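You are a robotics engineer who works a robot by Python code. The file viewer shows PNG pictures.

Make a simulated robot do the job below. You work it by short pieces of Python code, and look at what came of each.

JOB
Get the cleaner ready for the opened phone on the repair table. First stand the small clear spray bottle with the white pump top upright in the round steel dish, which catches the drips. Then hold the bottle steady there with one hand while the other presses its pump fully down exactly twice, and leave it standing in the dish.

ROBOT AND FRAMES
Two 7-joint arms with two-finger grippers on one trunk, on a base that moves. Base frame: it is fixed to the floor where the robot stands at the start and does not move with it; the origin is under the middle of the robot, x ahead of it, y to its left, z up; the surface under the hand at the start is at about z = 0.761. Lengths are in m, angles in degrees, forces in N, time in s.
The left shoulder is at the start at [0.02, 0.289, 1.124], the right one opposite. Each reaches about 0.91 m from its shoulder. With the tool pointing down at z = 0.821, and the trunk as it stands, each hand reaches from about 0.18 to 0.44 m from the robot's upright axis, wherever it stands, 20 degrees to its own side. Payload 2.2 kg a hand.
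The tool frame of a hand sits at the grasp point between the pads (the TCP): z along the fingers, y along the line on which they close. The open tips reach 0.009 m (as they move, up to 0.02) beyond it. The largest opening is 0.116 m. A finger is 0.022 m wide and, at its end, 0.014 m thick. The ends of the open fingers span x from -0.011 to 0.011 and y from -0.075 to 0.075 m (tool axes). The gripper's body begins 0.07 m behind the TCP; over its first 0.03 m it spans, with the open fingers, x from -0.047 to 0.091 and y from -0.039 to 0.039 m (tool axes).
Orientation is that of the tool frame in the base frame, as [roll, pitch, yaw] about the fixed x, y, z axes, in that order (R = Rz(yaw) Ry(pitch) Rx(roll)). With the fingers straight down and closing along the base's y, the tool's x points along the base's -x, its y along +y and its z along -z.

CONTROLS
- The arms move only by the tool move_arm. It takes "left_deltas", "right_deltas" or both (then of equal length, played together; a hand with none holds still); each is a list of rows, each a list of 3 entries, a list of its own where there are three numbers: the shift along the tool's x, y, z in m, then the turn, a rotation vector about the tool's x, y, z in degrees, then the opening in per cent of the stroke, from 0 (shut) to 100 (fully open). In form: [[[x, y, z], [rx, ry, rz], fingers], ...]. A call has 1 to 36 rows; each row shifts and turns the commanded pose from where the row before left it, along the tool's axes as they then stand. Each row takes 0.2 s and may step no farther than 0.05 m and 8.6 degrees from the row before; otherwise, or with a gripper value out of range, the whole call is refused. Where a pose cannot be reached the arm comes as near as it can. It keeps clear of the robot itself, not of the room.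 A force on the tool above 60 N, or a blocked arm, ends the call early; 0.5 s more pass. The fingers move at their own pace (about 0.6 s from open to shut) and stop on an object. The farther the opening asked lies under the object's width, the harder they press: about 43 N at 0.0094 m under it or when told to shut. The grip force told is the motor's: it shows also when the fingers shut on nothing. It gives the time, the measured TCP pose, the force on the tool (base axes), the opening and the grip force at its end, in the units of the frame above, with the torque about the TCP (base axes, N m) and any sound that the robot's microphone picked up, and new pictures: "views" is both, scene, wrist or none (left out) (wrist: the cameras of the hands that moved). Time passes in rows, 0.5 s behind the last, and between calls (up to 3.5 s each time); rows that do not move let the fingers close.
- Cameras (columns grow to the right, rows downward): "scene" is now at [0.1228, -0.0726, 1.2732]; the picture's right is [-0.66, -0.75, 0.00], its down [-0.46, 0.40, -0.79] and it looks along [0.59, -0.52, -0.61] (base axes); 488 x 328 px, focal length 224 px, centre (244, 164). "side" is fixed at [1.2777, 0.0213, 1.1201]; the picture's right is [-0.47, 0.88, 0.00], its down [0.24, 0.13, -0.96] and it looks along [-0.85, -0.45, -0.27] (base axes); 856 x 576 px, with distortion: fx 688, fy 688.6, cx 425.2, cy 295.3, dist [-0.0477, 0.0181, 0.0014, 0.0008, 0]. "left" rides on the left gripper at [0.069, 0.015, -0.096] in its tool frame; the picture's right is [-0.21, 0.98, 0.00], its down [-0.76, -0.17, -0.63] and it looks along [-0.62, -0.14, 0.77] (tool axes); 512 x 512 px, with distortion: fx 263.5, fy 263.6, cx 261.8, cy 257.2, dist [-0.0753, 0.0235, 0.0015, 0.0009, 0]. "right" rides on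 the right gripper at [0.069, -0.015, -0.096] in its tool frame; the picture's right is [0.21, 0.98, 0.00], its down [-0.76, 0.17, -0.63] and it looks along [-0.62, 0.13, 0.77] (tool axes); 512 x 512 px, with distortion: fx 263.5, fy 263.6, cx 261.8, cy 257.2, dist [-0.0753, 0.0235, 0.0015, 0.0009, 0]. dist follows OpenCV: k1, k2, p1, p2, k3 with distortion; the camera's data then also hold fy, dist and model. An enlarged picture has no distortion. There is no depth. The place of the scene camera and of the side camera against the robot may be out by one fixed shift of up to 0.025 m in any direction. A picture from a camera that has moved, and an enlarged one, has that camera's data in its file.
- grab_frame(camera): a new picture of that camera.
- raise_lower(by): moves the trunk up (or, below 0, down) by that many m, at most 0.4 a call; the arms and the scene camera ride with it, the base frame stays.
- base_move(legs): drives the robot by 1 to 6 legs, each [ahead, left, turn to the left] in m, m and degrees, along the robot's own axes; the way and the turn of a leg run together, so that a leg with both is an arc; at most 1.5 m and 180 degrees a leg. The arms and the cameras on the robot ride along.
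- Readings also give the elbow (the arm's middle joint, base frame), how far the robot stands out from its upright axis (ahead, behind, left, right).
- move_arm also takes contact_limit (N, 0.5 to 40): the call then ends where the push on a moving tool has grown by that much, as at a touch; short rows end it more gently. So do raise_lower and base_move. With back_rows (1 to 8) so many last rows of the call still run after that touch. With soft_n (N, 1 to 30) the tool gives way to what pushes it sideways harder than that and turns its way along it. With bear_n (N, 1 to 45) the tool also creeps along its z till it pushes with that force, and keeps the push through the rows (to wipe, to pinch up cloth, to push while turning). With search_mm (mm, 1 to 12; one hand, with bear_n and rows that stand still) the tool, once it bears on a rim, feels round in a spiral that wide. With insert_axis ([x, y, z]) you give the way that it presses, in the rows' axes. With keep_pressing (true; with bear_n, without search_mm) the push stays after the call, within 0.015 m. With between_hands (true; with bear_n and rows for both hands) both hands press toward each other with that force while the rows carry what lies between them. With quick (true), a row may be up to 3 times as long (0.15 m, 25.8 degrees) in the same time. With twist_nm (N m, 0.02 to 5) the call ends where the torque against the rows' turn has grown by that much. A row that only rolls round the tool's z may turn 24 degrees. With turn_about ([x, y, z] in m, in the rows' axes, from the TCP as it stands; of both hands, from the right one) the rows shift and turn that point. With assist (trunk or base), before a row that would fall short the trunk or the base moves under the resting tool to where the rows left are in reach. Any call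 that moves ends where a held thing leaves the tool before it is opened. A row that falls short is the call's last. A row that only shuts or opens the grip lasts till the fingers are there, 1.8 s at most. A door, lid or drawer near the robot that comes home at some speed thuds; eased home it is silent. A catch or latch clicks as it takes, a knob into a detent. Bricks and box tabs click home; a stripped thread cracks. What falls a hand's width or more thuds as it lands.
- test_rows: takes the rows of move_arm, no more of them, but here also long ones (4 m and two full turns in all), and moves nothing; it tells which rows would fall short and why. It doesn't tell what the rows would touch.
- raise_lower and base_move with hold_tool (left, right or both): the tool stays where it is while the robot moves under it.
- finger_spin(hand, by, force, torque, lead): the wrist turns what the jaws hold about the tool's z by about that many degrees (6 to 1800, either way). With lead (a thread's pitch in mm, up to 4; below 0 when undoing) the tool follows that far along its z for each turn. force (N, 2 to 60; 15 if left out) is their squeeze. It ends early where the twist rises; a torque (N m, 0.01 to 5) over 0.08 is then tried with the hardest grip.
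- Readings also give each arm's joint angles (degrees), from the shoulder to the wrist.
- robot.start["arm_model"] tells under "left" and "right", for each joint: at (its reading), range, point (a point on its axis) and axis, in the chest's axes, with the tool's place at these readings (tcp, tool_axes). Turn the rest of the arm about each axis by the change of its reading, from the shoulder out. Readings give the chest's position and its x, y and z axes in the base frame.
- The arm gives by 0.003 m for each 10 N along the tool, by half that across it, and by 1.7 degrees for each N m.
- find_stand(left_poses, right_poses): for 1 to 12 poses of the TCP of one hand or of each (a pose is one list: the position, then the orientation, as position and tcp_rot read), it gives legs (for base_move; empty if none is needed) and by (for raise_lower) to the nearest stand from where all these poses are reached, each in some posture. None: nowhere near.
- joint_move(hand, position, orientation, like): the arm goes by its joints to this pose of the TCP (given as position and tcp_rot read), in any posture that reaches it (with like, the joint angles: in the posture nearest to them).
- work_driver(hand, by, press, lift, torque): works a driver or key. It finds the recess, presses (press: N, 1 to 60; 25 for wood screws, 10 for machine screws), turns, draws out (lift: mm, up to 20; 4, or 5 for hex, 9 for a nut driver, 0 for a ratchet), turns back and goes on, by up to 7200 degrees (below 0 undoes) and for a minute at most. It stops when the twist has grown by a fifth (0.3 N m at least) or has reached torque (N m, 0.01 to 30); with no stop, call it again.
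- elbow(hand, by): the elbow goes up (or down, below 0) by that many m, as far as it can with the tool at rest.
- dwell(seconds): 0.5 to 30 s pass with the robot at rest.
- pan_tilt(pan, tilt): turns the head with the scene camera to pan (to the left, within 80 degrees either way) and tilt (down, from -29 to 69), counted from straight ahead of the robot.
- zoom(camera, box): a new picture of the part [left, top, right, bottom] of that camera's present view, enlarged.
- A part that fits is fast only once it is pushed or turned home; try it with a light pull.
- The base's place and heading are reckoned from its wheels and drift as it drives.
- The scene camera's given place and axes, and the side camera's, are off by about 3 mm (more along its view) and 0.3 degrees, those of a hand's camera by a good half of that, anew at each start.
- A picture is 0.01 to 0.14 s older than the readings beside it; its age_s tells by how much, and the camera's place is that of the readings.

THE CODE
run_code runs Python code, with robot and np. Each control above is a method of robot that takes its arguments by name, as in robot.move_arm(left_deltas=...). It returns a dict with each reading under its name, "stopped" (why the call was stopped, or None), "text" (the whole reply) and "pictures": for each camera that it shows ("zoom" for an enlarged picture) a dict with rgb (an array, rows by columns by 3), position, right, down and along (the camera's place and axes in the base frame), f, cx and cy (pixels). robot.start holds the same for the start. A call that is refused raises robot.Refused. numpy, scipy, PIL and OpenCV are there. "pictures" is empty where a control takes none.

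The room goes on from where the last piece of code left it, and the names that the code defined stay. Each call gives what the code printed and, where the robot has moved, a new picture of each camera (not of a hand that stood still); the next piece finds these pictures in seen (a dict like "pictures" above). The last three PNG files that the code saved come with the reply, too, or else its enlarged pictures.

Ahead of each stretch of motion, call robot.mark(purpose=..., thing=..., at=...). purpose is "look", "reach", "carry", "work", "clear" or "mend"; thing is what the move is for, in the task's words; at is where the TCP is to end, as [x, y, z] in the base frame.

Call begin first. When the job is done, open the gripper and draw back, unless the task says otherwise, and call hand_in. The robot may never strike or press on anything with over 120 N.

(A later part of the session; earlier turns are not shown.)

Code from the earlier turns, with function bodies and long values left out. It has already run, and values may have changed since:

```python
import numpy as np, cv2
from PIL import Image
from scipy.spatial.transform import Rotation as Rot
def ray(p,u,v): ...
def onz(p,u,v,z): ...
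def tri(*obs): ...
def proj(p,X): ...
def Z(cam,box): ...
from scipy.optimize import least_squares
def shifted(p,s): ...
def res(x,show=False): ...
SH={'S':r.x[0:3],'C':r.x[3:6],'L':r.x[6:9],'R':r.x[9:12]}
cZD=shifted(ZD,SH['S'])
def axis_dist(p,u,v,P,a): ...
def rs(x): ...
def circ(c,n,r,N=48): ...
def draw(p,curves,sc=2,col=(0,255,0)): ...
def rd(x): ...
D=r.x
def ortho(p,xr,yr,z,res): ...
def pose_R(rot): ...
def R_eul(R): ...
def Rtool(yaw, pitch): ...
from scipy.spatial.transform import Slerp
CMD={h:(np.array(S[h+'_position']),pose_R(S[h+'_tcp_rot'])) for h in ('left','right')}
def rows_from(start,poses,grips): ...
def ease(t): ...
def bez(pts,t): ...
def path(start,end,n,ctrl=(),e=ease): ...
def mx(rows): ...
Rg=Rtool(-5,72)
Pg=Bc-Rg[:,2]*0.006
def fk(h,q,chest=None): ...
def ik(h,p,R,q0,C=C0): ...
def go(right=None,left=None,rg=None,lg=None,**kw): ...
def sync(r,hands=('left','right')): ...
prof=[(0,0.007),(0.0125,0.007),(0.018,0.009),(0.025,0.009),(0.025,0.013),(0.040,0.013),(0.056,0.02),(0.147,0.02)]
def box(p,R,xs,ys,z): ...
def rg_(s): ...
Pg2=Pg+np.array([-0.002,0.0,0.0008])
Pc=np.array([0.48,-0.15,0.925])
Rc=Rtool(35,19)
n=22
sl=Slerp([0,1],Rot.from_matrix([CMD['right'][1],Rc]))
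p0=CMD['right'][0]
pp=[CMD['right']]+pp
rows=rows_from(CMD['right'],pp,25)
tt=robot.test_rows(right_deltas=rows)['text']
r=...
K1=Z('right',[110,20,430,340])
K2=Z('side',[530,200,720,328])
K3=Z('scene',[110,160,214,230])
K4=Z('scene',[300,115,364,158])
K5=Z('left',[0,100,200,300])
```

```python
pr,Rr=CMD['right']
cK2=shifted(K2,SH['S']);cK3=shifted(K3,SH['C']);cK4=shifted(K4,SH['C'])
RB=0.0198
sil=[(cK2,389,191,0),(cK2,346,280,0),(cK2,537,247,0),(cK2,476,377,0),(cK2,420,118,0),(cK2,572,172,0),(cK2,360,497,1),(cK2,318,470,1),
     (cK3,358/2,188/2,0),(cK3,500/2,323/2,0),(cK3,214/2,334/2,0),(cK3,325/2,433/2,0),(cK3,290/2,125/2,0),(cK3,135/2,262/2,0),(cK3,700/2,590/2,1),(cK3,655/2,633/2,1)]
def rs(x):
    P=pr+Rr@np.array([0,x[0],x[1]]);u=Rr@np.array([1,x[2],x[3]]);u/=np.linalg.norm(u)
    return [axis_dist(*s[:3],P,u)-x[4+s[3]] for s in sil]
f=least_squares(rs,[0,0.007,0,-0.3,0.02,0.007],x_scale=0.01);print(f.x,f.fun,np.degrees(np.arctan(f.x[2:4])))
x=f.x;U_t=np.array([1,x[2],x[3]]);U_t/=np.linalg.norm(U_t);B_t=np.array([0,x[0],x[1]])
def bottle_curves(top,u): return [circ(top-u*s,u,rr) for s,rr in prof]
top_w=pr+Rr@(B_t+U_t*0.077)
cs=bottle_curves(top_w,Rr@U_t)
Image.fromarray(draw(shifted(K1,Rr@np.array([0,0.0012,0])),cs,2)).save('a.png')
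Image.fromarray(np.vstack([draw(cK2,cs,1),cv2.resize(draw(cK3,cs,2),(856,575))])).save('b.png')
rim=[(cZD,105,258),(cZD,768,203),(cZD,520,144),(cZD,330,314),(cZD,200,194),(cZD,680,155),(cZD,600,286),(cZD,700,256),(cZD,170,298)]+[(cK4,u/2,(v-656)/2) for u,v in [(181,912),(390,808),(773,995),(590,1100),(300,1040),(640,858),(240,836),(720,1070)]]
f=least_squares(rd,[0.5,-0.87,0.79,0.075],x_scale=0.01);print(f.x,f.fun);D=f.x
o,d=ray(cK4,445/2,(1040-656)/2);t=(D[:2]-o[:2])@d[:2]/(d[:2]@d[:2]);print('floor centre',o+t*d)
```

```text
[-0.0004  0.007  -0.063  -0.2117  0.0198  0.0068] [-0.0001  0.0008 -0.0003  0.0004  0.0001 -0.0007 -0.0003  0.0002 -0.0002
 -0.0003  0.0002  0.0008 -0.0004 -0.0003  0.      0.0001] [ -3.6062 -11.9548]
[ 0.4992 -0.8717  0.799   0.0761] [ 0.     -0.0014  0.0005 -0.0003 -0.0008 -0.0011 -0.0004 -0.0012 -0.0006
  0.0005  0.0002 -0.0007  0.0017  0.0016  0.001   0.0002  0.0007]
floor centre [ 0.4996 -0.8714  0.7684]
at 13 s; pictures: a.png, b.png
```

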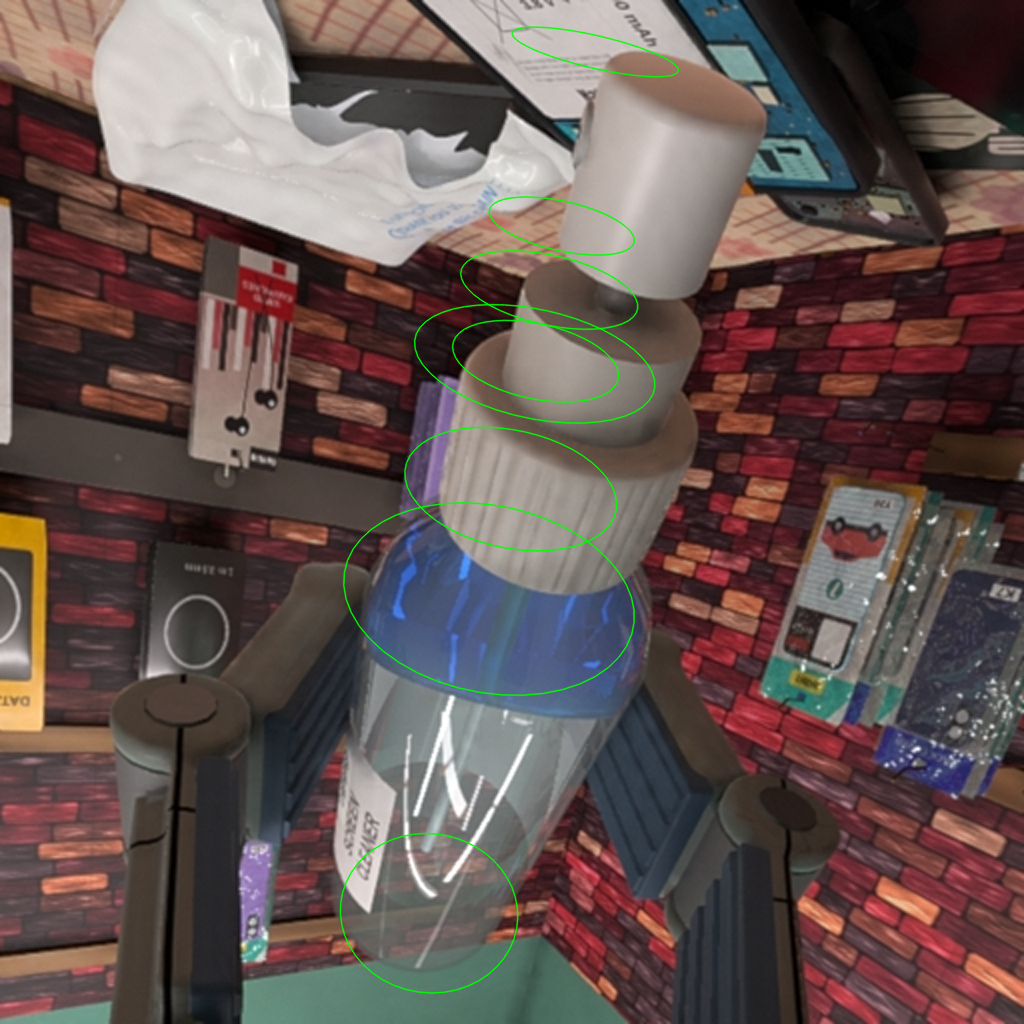

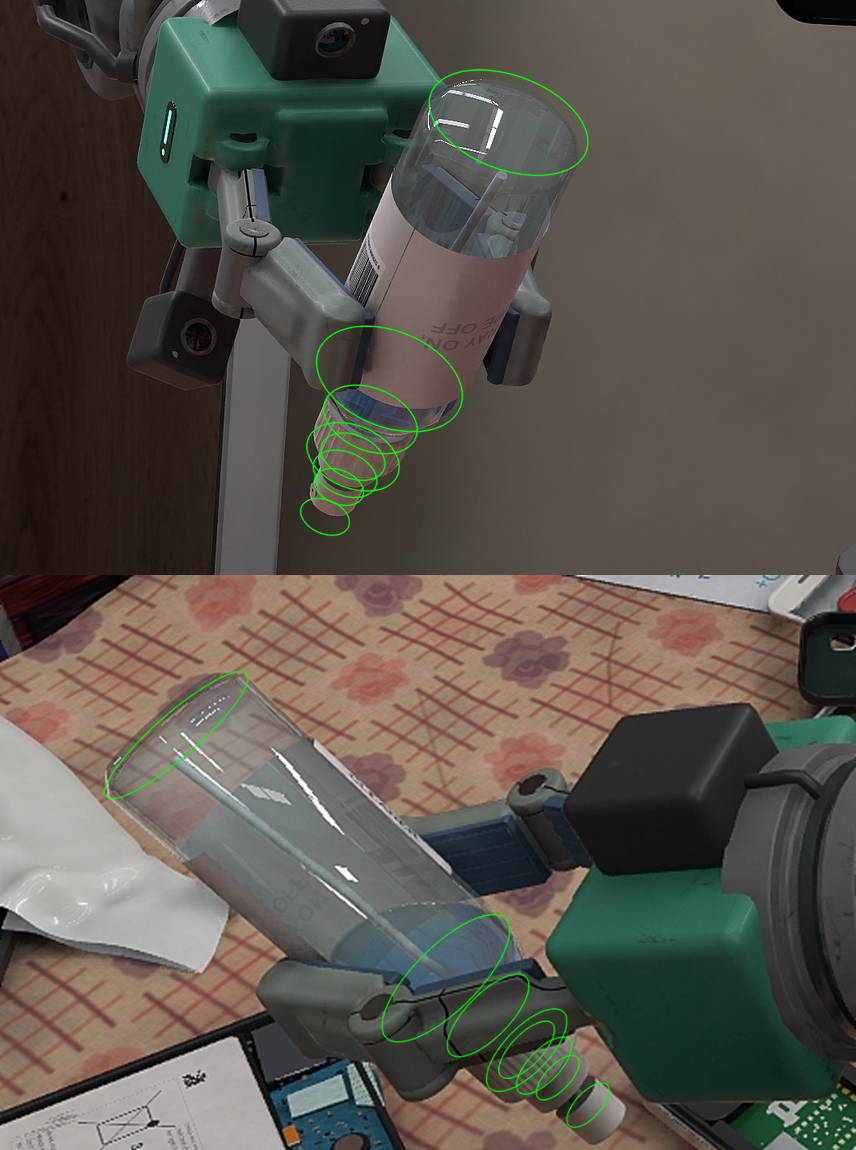

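```python
CR=np.array([0,0.0012,0])
cK1=shifted(K1,Rr@CR)
sil+= [(cK1,597/2,90/2,1),(cK1,561/2,235/2,1),(cK1,765/2,130/2,1),(cK1,702/2,282/2,1),(cK1,352/2,700/2,0),(cK1,337/2,870/2,0),(cK1,615/2,730/2,0),(cK1,520/2,890/2,0)]
f=least_squares(rs,[0,0.007,0,-0.3,0.02,0.007],x_scale=0.01);print(f.x,f.fun,np.degrees(np.arctan(f.x[2:4])))
x=f.x;U_t=np.array([1,x[2],x[3]]);U_t/=np.linalg.norm(U_t);B_t=np.array([0,x[0],x[1]])
def along_axis(p,u,v,P,a_):
    o,d=ray(p,u,v);s=np.linalg.lstsq(np.stack([a_,-d],1),o-P,rcond=None)[0];return s[0]
sT=along_axis(cK1,685/2,92/2,pr+Rr@B_t,Rr@U_t);print(sT,B_t+U_t*sT)
def Rup(psi,U):
    # bottle axis U (tool frame) vertical, fingers heading psi
    fz=np.array([0,0,1.])-U*U[2];fz/=np.linalg.norm(fz)
    A=np.stack([U,fz,np.cross(U,fz)],1)
    h=np.array([np.cos(np.radians(psi)),np.sin(np.radians(psi)),0]);up=np.array([0,0,1.])
    return np.stack([up,h,np.cross(up,h)],1)@A.T
Ru=Rup(35,U_t);print(Ru)
n=13
Rz_=lambda d:Rot.from_euler('z',d,degrees=True).as_matrix()
sl=Slerp([0,1],Rot.from_matrix([Rr,Ru@Rz_(-180)]))
Pc=np.array([0.47,-0.15,0.915])
pp=[(pr+(Pc-pr)*ease(i/n),sl(ease(i/n)).as_matrix()@Rz_(180*ease(i/n))) for i in range(1,n+1)]
n=32
pp=[]
e2=lambda t:0.5*t+0.5*ease(t)
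n=27
pp=[(pr+(Pc-pr)*e2(i/n),sl(e2(i/n)).as_matrix()@Rz_(180*e2(i/n))) for i in range(1,n+1)]
rows=rows_from(CMD['right'],pp,25);print(mx(rows));print(robot.test_rows(right_deltas=rows)['text'])
```

```text
[ 0.0014  0.0042 -0.0002 -0.3109  0.0198  0.0066] [-0.0001  0.001  -0.0003  0.0006  0.0001 -0.0008  0.      0.0004 -0.
 -0.0003  0.0004  0.0007 -0.0001 -0.0001  0.0001  0.     -0.0001 -0.0003
 -0.     -0.0001  0.     -0.0006 -0.0002 -0.0003] [ -0.0137 -17.2685]
0.07716615166995673 [ 0.0737  0.0014 -0.0187]
[[ 0.2433  0.5735  0.7822]
 [ 0.1701 -0.8192  0.5477]
 [ 0.9549 -0.0002 -0.2968]]
(np.float64(0.0006), np.float64(8.33))
every row is in reach
at 13 s; pictures: scene, side
```

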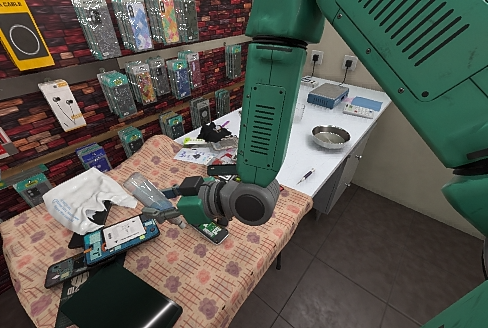

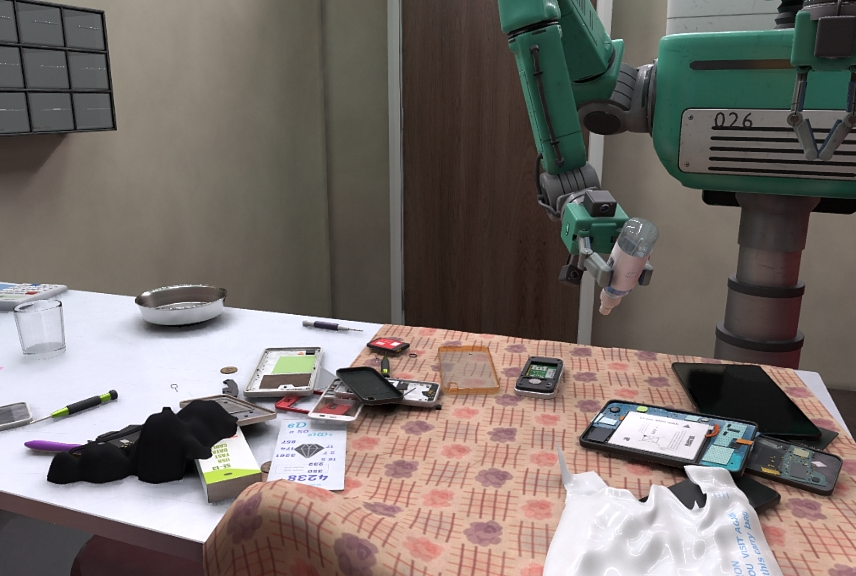

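```python
robot.mark(purpose='carry',thing='spray bottle',at=[float(v) for v in Pc])
r=go(right=pp,rg=25);sync(r)
robot.mark(purpose='look',thing='floor on the way to the steel dish',at=[float(v) for v in Pc])
r2=robot.pan_tilt(pan=-80,tilt=60)
Q=Z('scene',[0,0,488,328])
foot=[np.array([[.3,-.3,0],[.32,-1.02,0]]),np.array([[.32,-1.02,0],[-.26,-1.02,0]]),np.array([[-.26,-1.02,0],[-.29,-.3,0]])]
Image.fromarray(draw(r2['pictures']['scene'],foot,2)).save('a.png')
```

```text
time: 18.8
left_position: [0.4682, 0.0391, 1.0763]
left_tcp_rot: [179.9, -0.2, 180.0]
left_ft_force: [0.0, -0.2, -0.1]
left_wrist_torque: [0.04, 0.03, -0.01]
left_finger_gap: 0.0
left_finger_force: 31.6
left_joint angles: [115.4, 15.6, 83.3, 91.5, 114.4, 90.0, -105.6]
left_elbow: [0.3458, 0.3555, 1.2748]
right_position: [0.4709, -0.1499, 0.9163]
right_tcp_rot: [179.6, -73.2, 35.2]
right_ft_force: [0.3, 0.2, -0.7]
right_wrist_torque: [0.01, 0.0, 0.03]
right_finger_gap: 0.0345
right_finger_force: 25.5
right_joint angles: [88.8, 54.9, 60.9, 136.3, -18.2, 48.2, 101.5]
right_elbow: [0.2504, -0.5703, 1.1067]
right joints allow a turn about the tool's z of: [140.0, -260.0]
trunk travel left (down, up): [-0.267, 0.223]
robot x, y, heading: [0.0005, -0.0002, 0.2]
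stands out: [0.516, 0.274, 0.42, 0.649]
chest position: [0.005, -0.0015, 1.1236]
chest axes: [[1.0, 0.0, -0.004], [0.0, 1.0, 0.0017], [0.004, -0.0017, 1.0]]
head pan, tilt: [-41.3, 37.7]
at 20 s; pictures: scene, right, side, a.png
```

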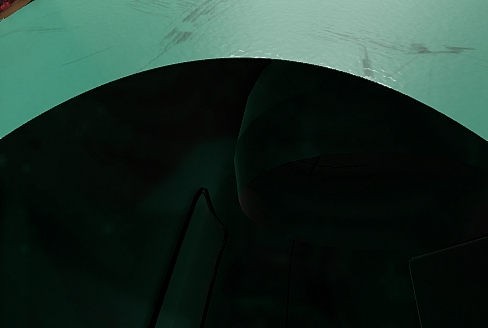

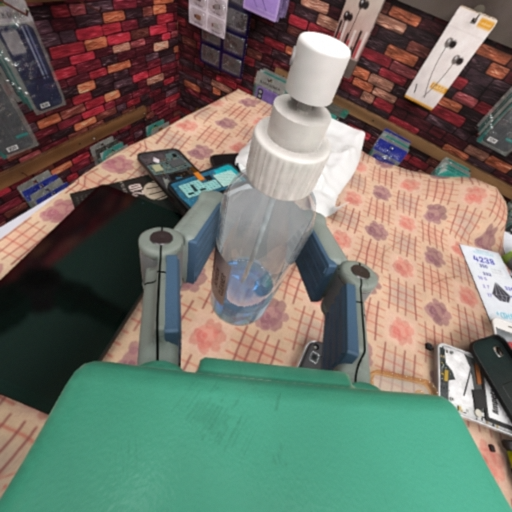

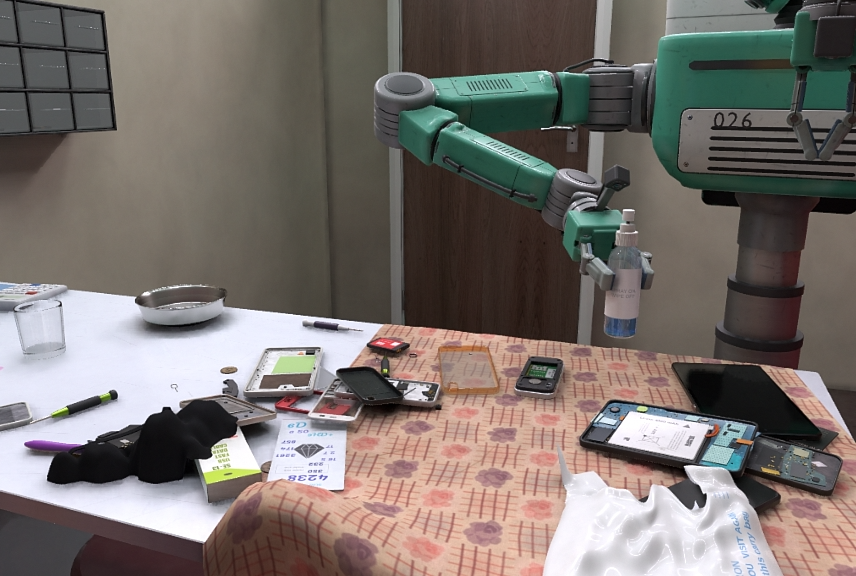

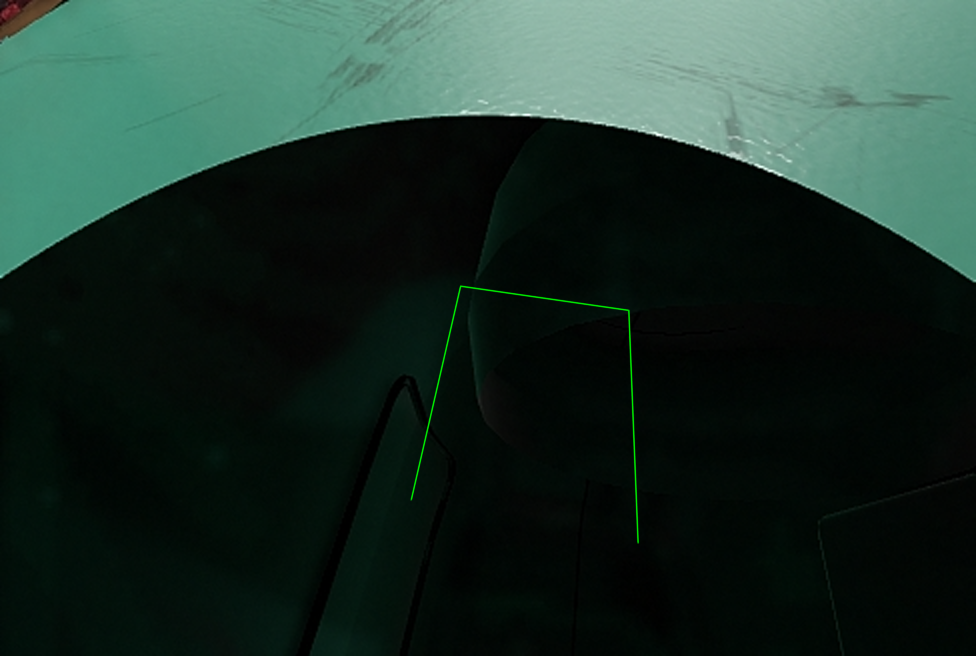

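```python
robot.mark(purpose='carry',thing='spray bottle',at=[0.495,-0.873,0.916])
r2=robot.pan_tilt(pan=-22,tilt=38)
SC1=r2['pictures']['scene']
r=robot.base_move(legs=[[0.022,-0.722,0]]);print(r['text']);sync(r)
```

```text
time: 25.7
left_position: [0.5026, -0.668, 1.0753]
left_tcp_rot: [179.9, -0.1, -177.7]
left_ft_force: [0.8, -0.2, -0.7]
left_wrist_torque: [0.03, -0.05, -0.01]
left_finger_gap: 0.0
left_finger_force: 31.6
left_joint angles: [115.4, 16.2, 83.3, 92.0, 114.4, 89.9, -105.7]
left_elbow: [0.3673, -0.3484, 1.2721]
right_position: [0.5137, -0.8568, 0.9154]
right_tcp_rot: [179.7, -73.2, 37.6]
right_ft_force: [-0.2, -0.2, 0.4]
right_wrist_torque: [0.03, 0.02, 0.0]
right_finger_gap: 0.0345
right_finger_force: 25.7
right_joint angles: [89.1, 54.3, 60.9, 136.3, -17.4, 48.7, 101.2]
right_elbow: [0.3123, -1.2829, 1.1054]
trunk travel left (down, up): [-0.267, 0.223]
robot x, y, heading: [0.0321, -0.722, 2.1]
stands out: [0.516, 0.28, 0.419, 0.651]
chest position: [0.0413, -0.7316, 1.1228]
chest axes: [[0.9992, 0.0396, -0.0037], [-0.0396, 0.9992, 0.0061], [0.004, -0.0059, 1.0]]
head pan, tilt: [-22.1, 38.0]
at 26 s; pictures: scene, right, left, side
```

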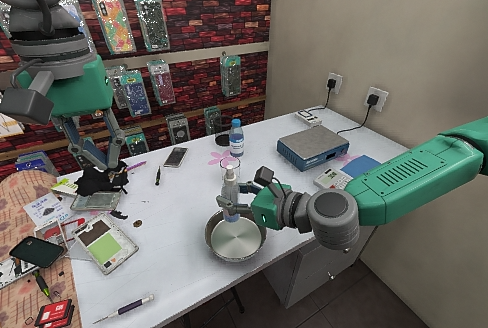

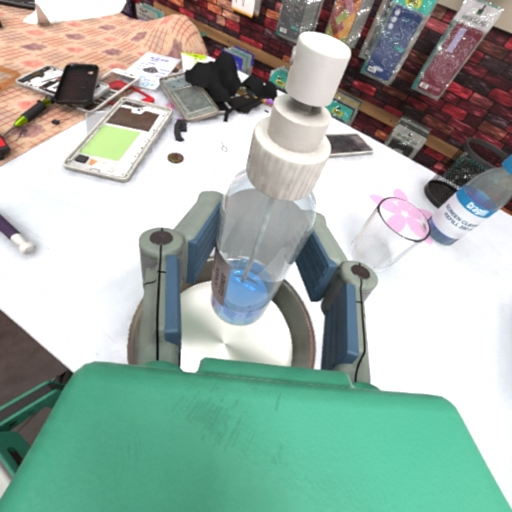

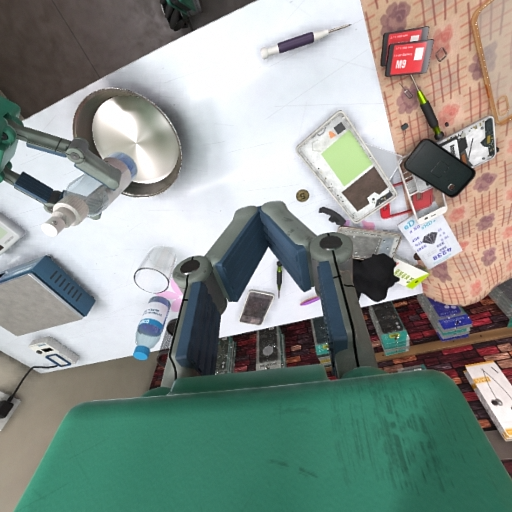

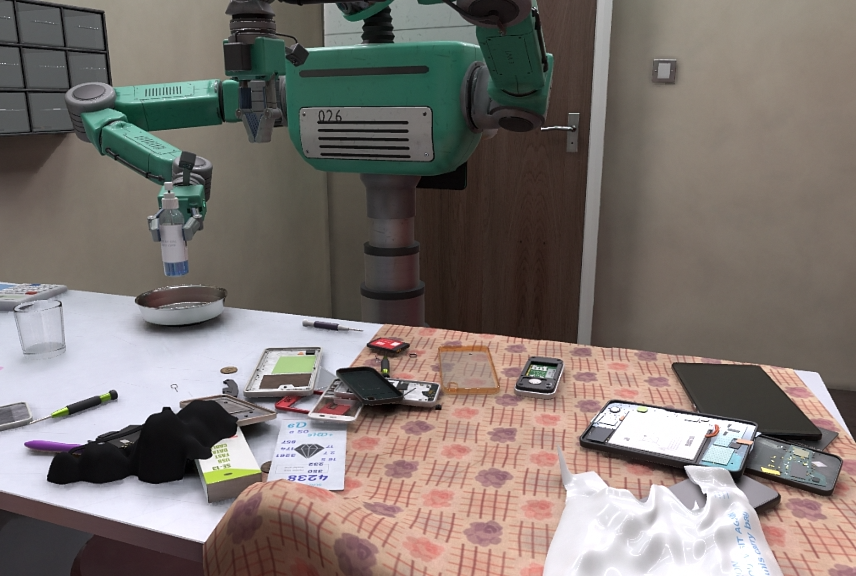

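```python
M1=Z('left',[25,75,200,250]);M2=Z('scene',[165,160,325,268]);M3=Z('side',[60,165,305,330]);M4=Z('right',[120,200,330,410])
pr,Rr=CMD['right']
top_w=pr+Rr@(B_t+U_t*sT);print(top_w,Rr@U_t)
cs=bottle_curves(top_w,Rr@U_t)+[circ(D[:3],[0,0,1],D[3]),circ(np.array([D[0],D[1],0.7684]),[0,0,1],0.003)]
Image.fromarray(np.hstack([draw(M1,cs,1.5),draw(shifted(M4,Rr@CR),cs,1.5)])).save('a.png')
Image.fromarray(draw(shifted(M2,SH['C']),cs,2)).save('b.png')
Image.fromarray(draw(shifted(M3,SH['S']),cs,1)).save('c.png')
```

```text
[ 0.5172 -0.8558  0.9913] [-0.0076 -0.0036  1.    ]
at 26 s; pictures: a.png, b.png, c.png
```

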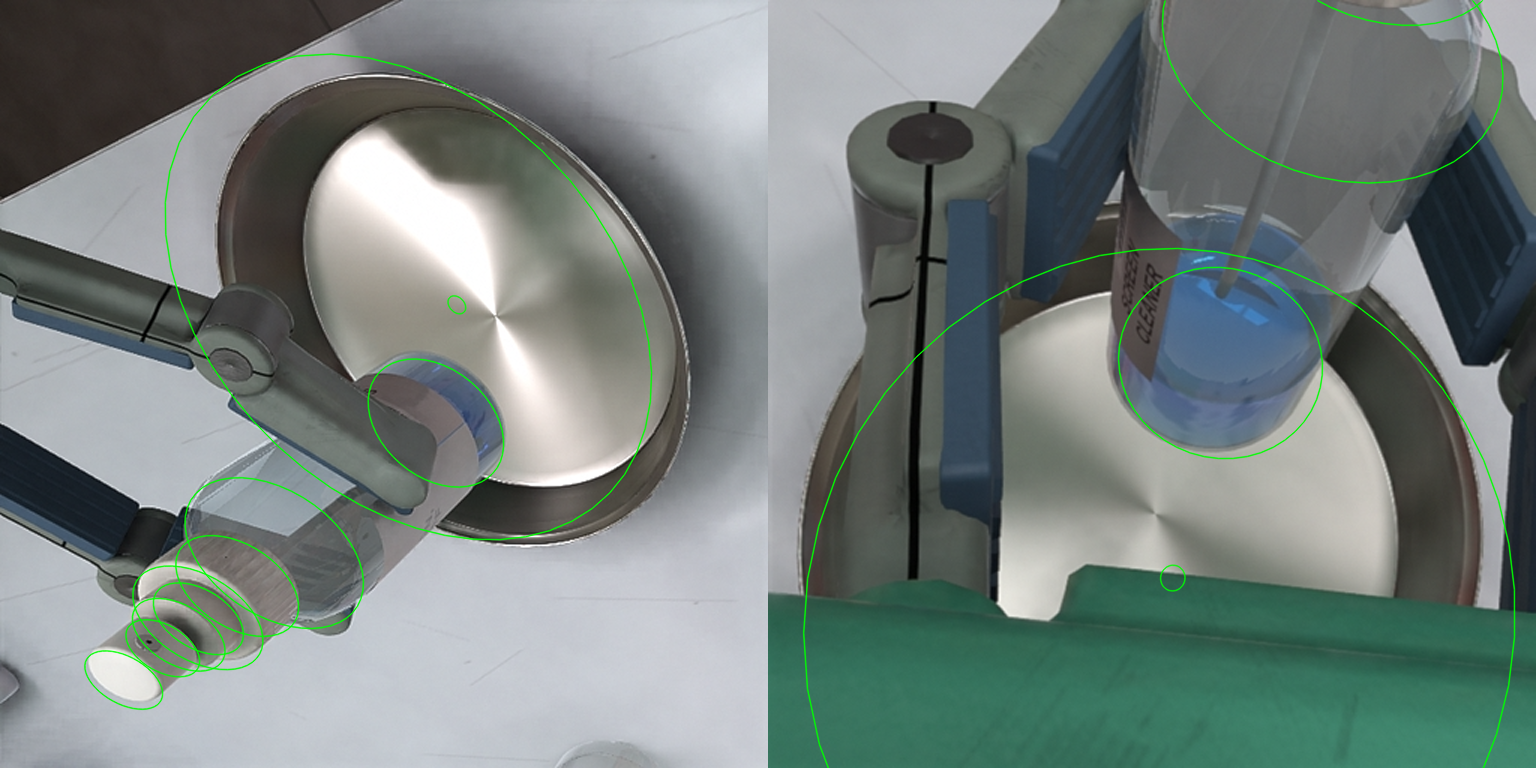

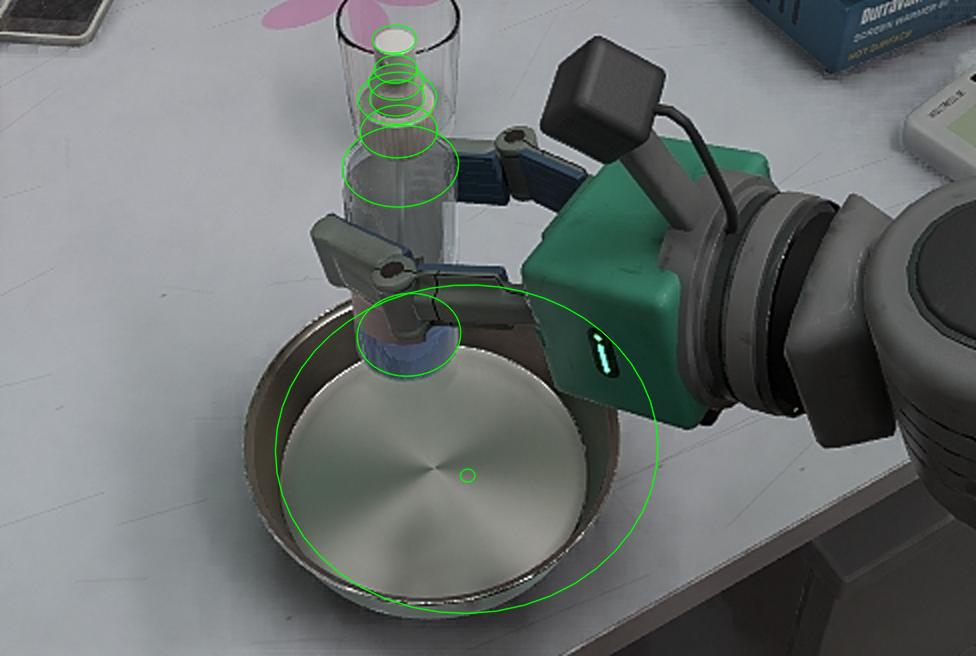

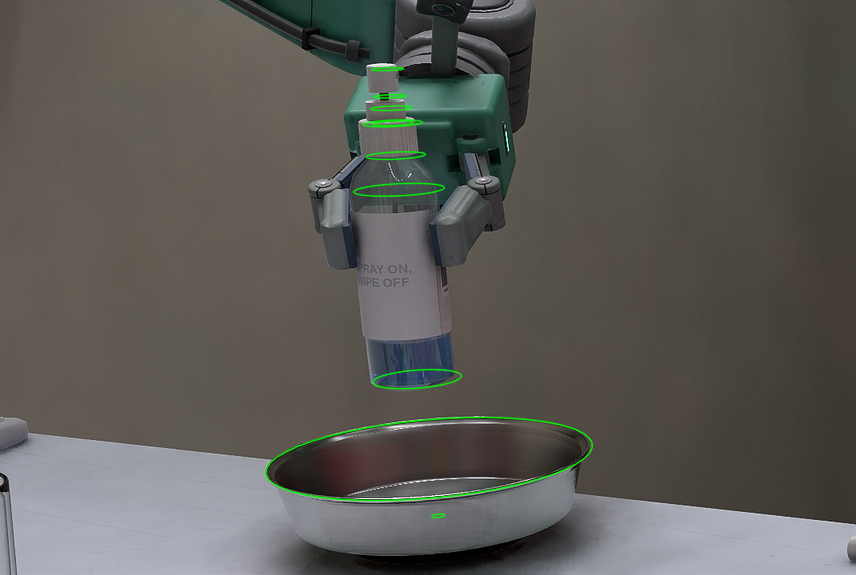

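```python
DC,e=tri((M1,496/1.5,316/1.5),(shifted(M4,Rr@CR),(1156-768)/1.5,513/1.5),(shifted(M2,SH['C']),434/2,467/2));print(DC,e)
Ru=Rup(37.3,U_t)
LB=0.147
bot_t=B_t+U_t*(sT-LB)
Pset=np.array([DC[0],DC[1],DC[2]])-Ru@bot_t;print(Pset)
print('lowest body corner',Pset+Ru@np.array([-0.047,0,-0.07]))
pp=path(CMD['right'],(Pset+[0,0,0.008],Ru),8)
tt=robot.test_rows(right_deltas=rows_from(CMD['right'],pp+[(Pset-[0,0,0.004],Ru)],25))['text'];print(tt)
if 'every row' in tt and max(e)<0.003 and abs(DC[2]-0.7684)<0.004:
    robot.mark(purpose='carry',thing='spray bottle',at=[float(v) for v in Pset])
    r=go(right=pp,rg=25);sync(r)
    M3=Z('side',[90,215,270,336])
```

```text
[ 0.5056 -0.8587  0.7712] [0.0009, 0.0011, 0.0009]
[ 0.5016 -0.86    0.8423]
lowest body corner [ 0.4373 -0.9089  0.8182]
every row is in reach
time: 27.5
left_position: [0.5026, -0.6675, 1.0772]
left_tcp_rot: [179.9, -0.1, -177.7]
left_ft_force: [0.7, -0.2, 0.3]
left_wrist_torque: [0.01, 0.01, -0.01]
left_finger_gap: 0.0
left_finger_force: 31.4
left_joint angles: [115.4, 15.6, 83.3, 91.5, 114.4, 90.0, -105.6]
left_elbow: [0.3691, -0.3532, 1.2744]
right_position: [0.5001, -0.8585, 0.8535]
right_tcp_rot: [-179.8, -72.5, 37.1]
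right_ft_force: [-0.5, 0.8, -0.5]
right_wrist_torque: [-0.01, 0.0, -0.03]
right_finger_gap: 0.0345
right_finger_force: 25.2
right_joint angles: [79.4, 53.7, 59.6, 132.1, -29.3, 49.0, 105.5]
right_elbow: [0.3102, -1.2819, 1.0686]
right joints allow a turn about the tool's z of: [140.0, -270.0]
trunk travel left (down, up): [-0.267, 0.223]
robot x, y, heading: [0.0369, -0.7258, 2.2]
stands out: [0.516, 0.28, 0.42, 0.645]
chest position: [0.0409, -0.7255, 1.1222]
chest axes: [[0.9992, 0.0396, -0.004], [-0.0396, 0.9992, 0.0018], [0.0041, -0.0017, 1.0]]
head pan, tilt: [-22.1, 37.9]
at 28 s; pictures: scene, right, side, 063_zoom.png
```

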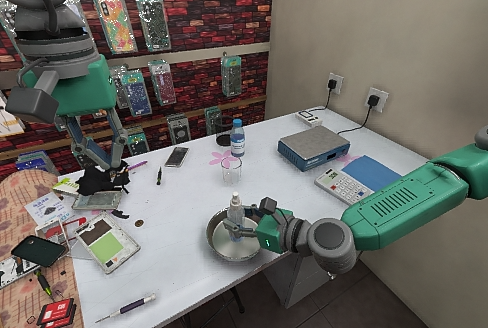

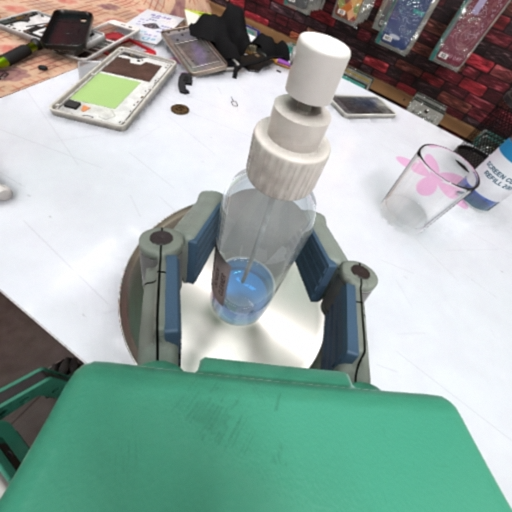

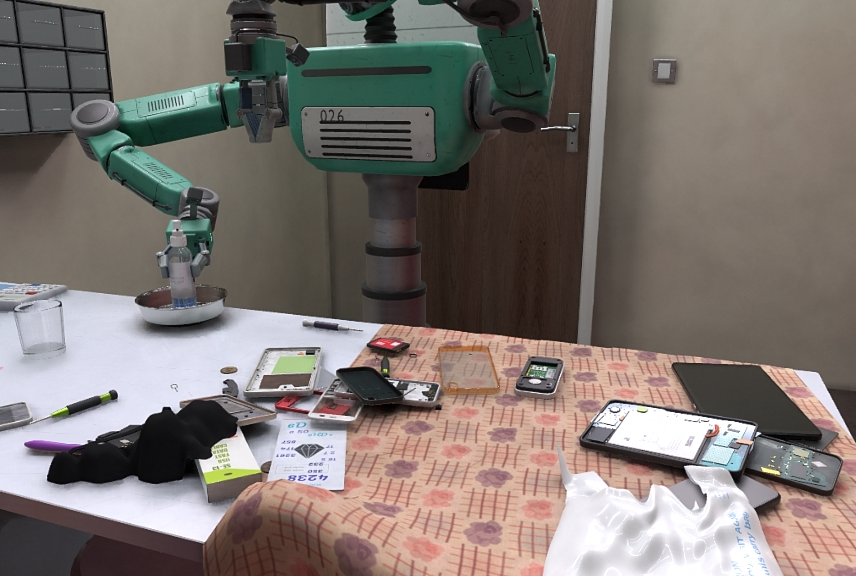

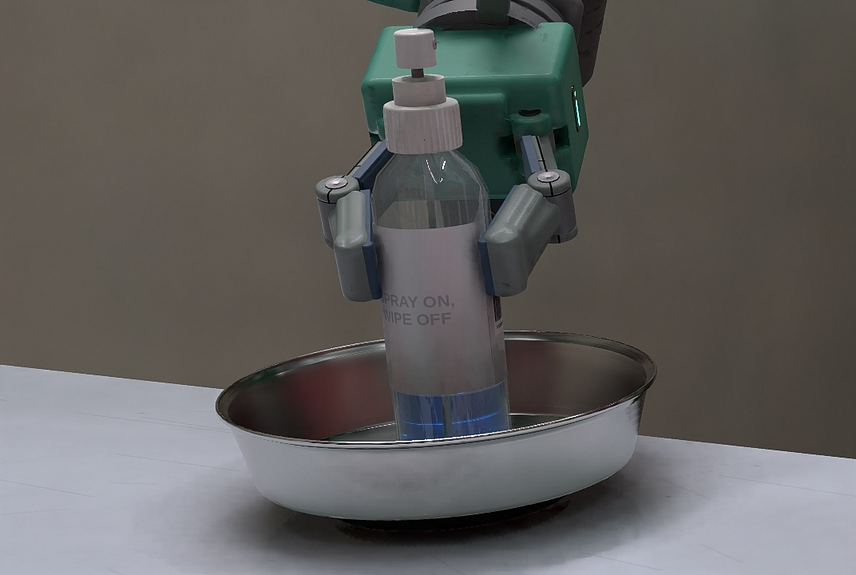

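```python
robot.mark(purpose='carry',thing='spray bottle',at=[float(v) for v in Pset])
p0,R0=CMD['right']
dz=np.cumsum([0.003,0.003,0.002]+[0.001]*10)
r=go(right=[(p0-[0,0,d],R0) for d in dz],rg=25,contact_limit=2.5);sync(r)
M3=Z('side',[90,215,270,336]);M1=Z('left',[25,75,200,250]);M2=Z('scene',[180,180,310,268])
```

```text
time: 28.6
left_position: [0.5026, -0.6674, 1.0771]
left_tcp_rot: [180.0, -0.1, -177.7]
left_ft_force: [0.8, 0.7, -0.4]
left_wrist_torque: [-0.02, 0.04, -0.01]
left_finger_gap: 0.0
left_finger_force: 31.9
left_joint angles: [115.4, 15.6, 83.3, 91.5, 114.4, 90.0, -105.6]
left_elbow: [0.3691, -0.3532, 1.2744]
right_position: [0.5016, -0.8585, 0.8477]
right_tcp_rot: [-179.7, -72.4, 37.0]
right_ft_force: [-0.3, 0.6, 0.1]
right_wrist_torque: [0.04, 0.0, -0.01]
right_finger_gap: 0.0345
right_finger_force: 26.2
right_joint angles: [79.1, 53.5, 59.6, 131.6, -29.7, 48.9, 105.8]
right_elbow: [0.3084, -1.2782, 1.0626]
right joints allow a turn about the tool's z of: [140.0, -270.0]
trunk travel left (down, up): [-0.267, 0.223]
robot x, y, heading: [0.0369, -0.7258, 2.2]
stands out: [0.516, 0.28, 0.42, 0.644]
chest position: [0.0408, -0.7254, 1.1222]
chest axes: [[0.9992, 0.0396, -0.004], [-0.0396, 0.9992, 0.0016], [0.004, -0.0015, 1.0]]
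head pan, tilt: [-22.1, 37.9]
stopped in row 3 (right hand): the force on the tool changed by as much as was asked; the commanded pose now lies on the row's line, as far along as the tool got
at 29 s; pictures: scene, right, side, 066_zoom.png, 067_zoom.png, 068_zoom.png
```

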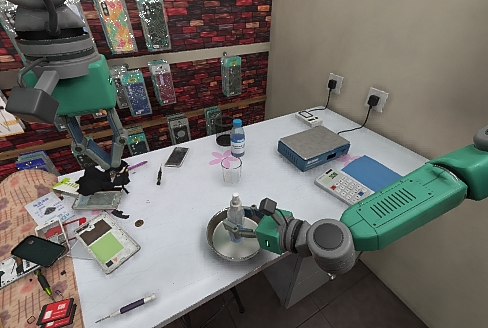

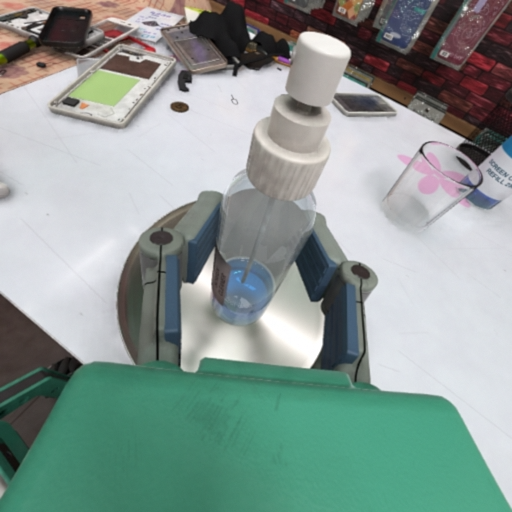

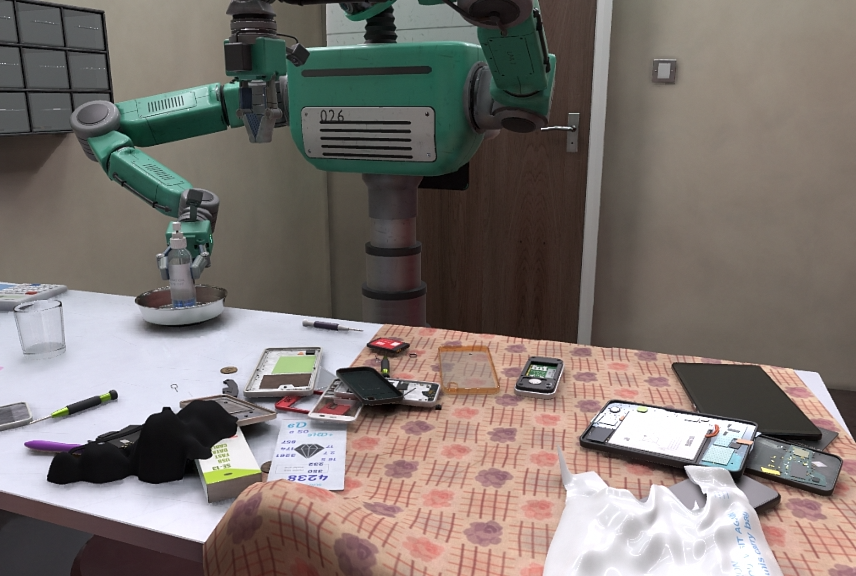

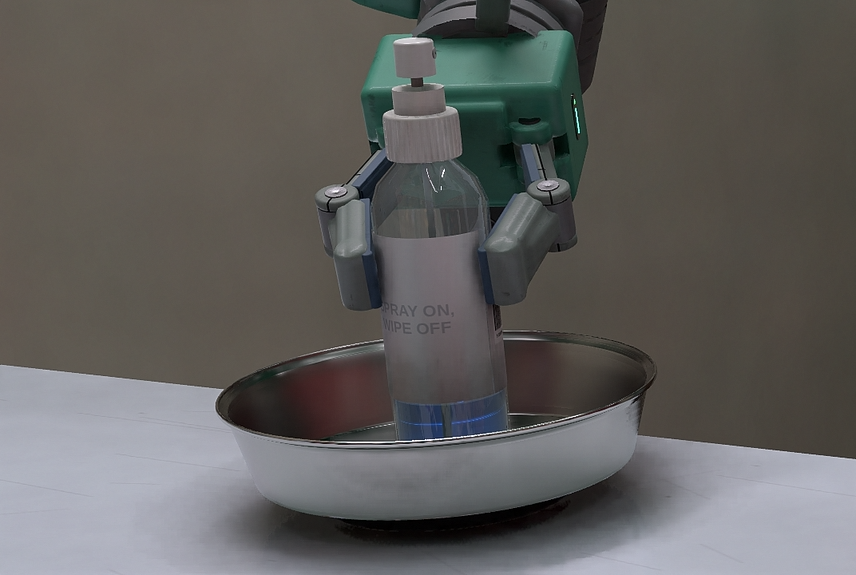

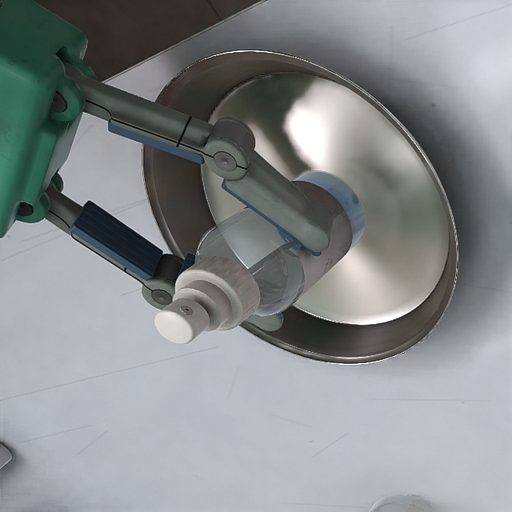

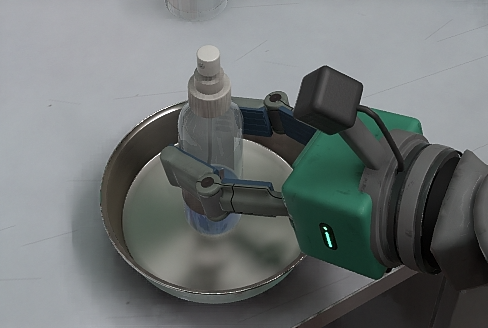

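```python
robot.mark(purpose='carry',thing='spray bottle',at=[float(v) for v in Pset])
p0,R0=CMD['right']
dz=np.cumsum([0.0008]*14)
r=go(right=[(p0-[0,0,d],R0) for d in dz],rg=25,contact_limit=4);sync(r)
M3=Z('side',[90,215,270,336]);M1=Z('left',[25,75,200,250]);M4=Z('right',[110,20,430,340])
```

```text
time: 29.7
left_position: [0.5027, -0.6675, 1.0771]
left_tcp_rot: [180.0, -0.1, -177.7]
left_ft_force: [-0.2, 0.5, -0.3]
left_wrist_torque: [-0.01, 0.02, 0.0]
left_finger_gap: 0.0
left_finger_force: 31.6
left_joint angles: [115.4, 15.6, 83.3, 91.5, 114.4, 90.0, -105.6]
left_elbow: [0.3691, -0.3532, 1.2744]
right_position: [0.5012, -0.8599, 0.8486]
right_tcp_rot: [-179.8, -72.7, 37.0]
right_ft_force: [0.2, 0.1, -0.2]
right_wrist_torque: [-0.02, 0.01, -0.01]
right_finger_gap: 0.0345
right_finger_force: 26.3
right_joint angles: [78.8, 53.7, 59.7, 131.6, -30.3, 48.8, 106.0]
right_elbow: [0.3079, -1.2826, 1.0597]
right joints allow a turn about the tool's z of: [140.0, -270.0]
trunk travel left (down, up): [-0.267, 0.223]
robot x, y, heading: [0.0369, -0.7258, 2.2]
stands out: [0.516, 0.28, 0.42, 0.645]
chest position: [0.0408, -0.7254, 1.1222]
chest axes: [[0.9992, 0.0396, -0.004], [-0.0396, 0.9992, 0.0016], [0.0041, -0.0015, 1.0]]
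head pan, tilt: [-22.1, 37.9]
stopped in row 3 (right hand): the force on the tool changed by as much as was asked; the commanded pose now lies on the row's line, as far along as the tool got
at 30 s; pictures: scene, side, 071_zoom.png, 072_zoom.png, 073_zoom.png
```

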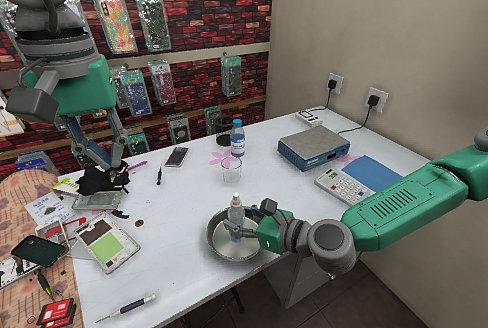

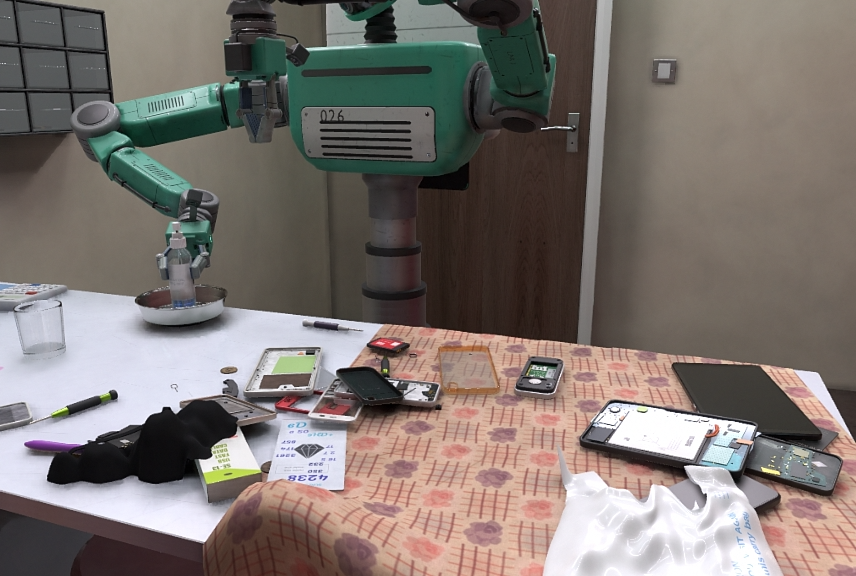

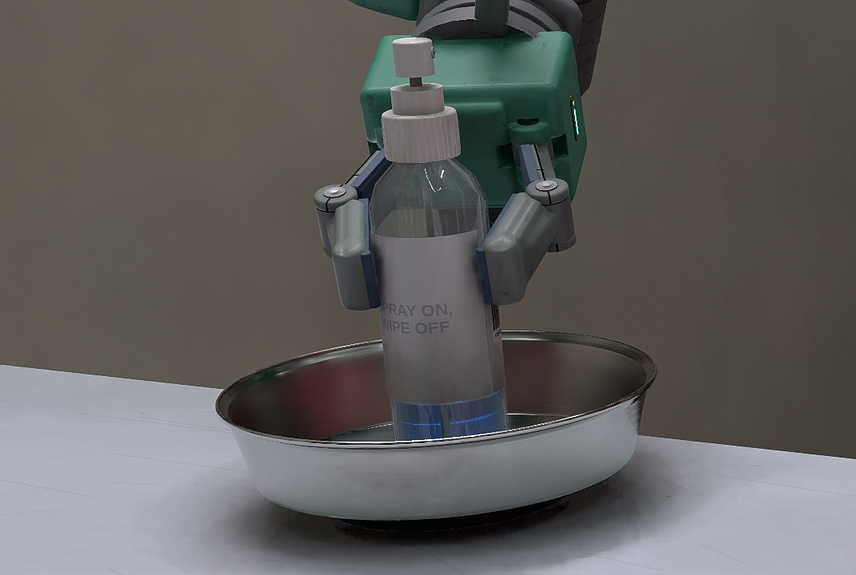

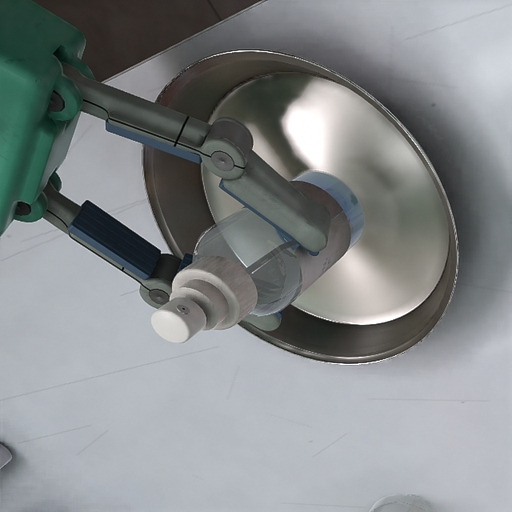

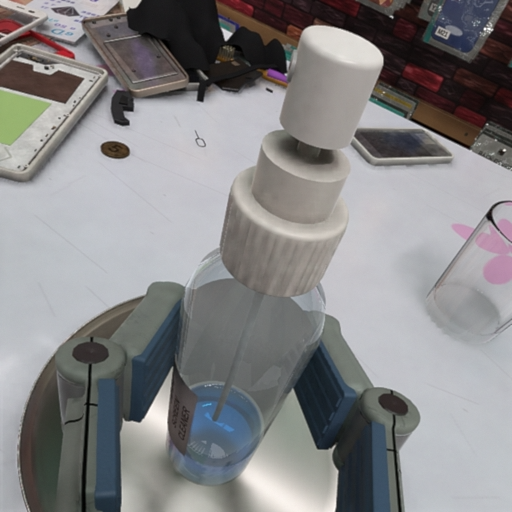

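```python
pr,Rr=CMD['right']
top_w=pr+Rr@(B_t+U_t*sT);print(top_w,Rr@U_t)
tp,e=tri((M1,170.5,325.5),(shifted(M4,Rr@CR),342,45));print(tp,e)
RL=Rtool(2.3,90)
Pab=np.array([tp[0],tp[1],tp[2]+0.0195+0.010])
lp=path(CMD['left'],(Pab,RL),13,[Pab+[0,0.03,0.11]])
tt=robot.test_rows(left_deltas=rows_from(CMD['left'],lp+[(Pab-[0,0,0.028],RL)],0))['text'];print(tt)
if 'every row' in tt:
    robot.mark(purpose='reach',thing='pump top of the spray bottle',at=[float(v) for v in Pab])
    r=go(left=lp+[lp[-1]]*2,lg=0,right=[(pr-[0,0,0.0006],Rr)]*15,rg=25);sync(r)
    N1=Z('left',[170,140,350,320]);N2=Z('side',[110,175,253,271]);N3=Z('right',[210,0,430,220])
```

```text
[ 0.5054 -0.8586  0.9245] [ 0.0009 -0.0003  1.    ]
[ 0.503  -0.8575  0.9255] [0.0003, 0.0003]
every row is in reach
time: 33.4
left_position: [0.5019, -0.8555, 0.9555]
left_tcp_rot: [180.0, -0.1, -177.7]
left_ft_force: [0.3, -0.3, 0.2]
left_mean force: [-0.05, -0.34, -0.01]
left_wrist_torque: [-0.01, -0.05, -0.01]
left_finger_gap: 0.0
left_finger_force: 31.1
left_joint angles: [104.4, -13.5, 78.2, 67.2, 109.0, 81.8, -102.1]
left_elbow: [0.3843, -0.5339, 1.2055]
right_position: [0.5009, -0.8589, 0.849]
right_tcp_rot: [-180.0, -72.6, 37.3]
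right_ft_force: [0.0, -0.2, 2.6]
right_mean force: [0.16, 0.08, 3.03]
right_wrist_torque: [-0.05, -0.08, 0.0]
right_finger_gap: 0.0345
right_finger_force: 26.2
right_joint angles: [78.8, 53.4, 59.7, 131.6, -30.2, 49.2, 105.8]
right_elbow: [0.3117, -1.2773, 1.063]
left joints allow a turn about the tool's z of: [70.0, -200.0]
right joints allow a turn about the tool's z of: [140.0, -270.0]
trunk travel left (down, up): [-0.267, 0.223]
robot x, y, heading: [0.0369, -0.7258, 2.2]
stands out: [0.507, 0.28, 0.355, 0.645]
chest position: [0.0403, -0.7267, 1.1237]
chest axes: [[0.9992, 0.0396, -0.0038], [-0.0396, 0.9992, 0.0029], [0.0039, -0.0028, 1.0]]
head pan, tilt: [-22.1, 37.9]
at 33 s; pictures: scene, left, side, 077_zoom.png, 078_zoom.png, 079_zoom.png
```

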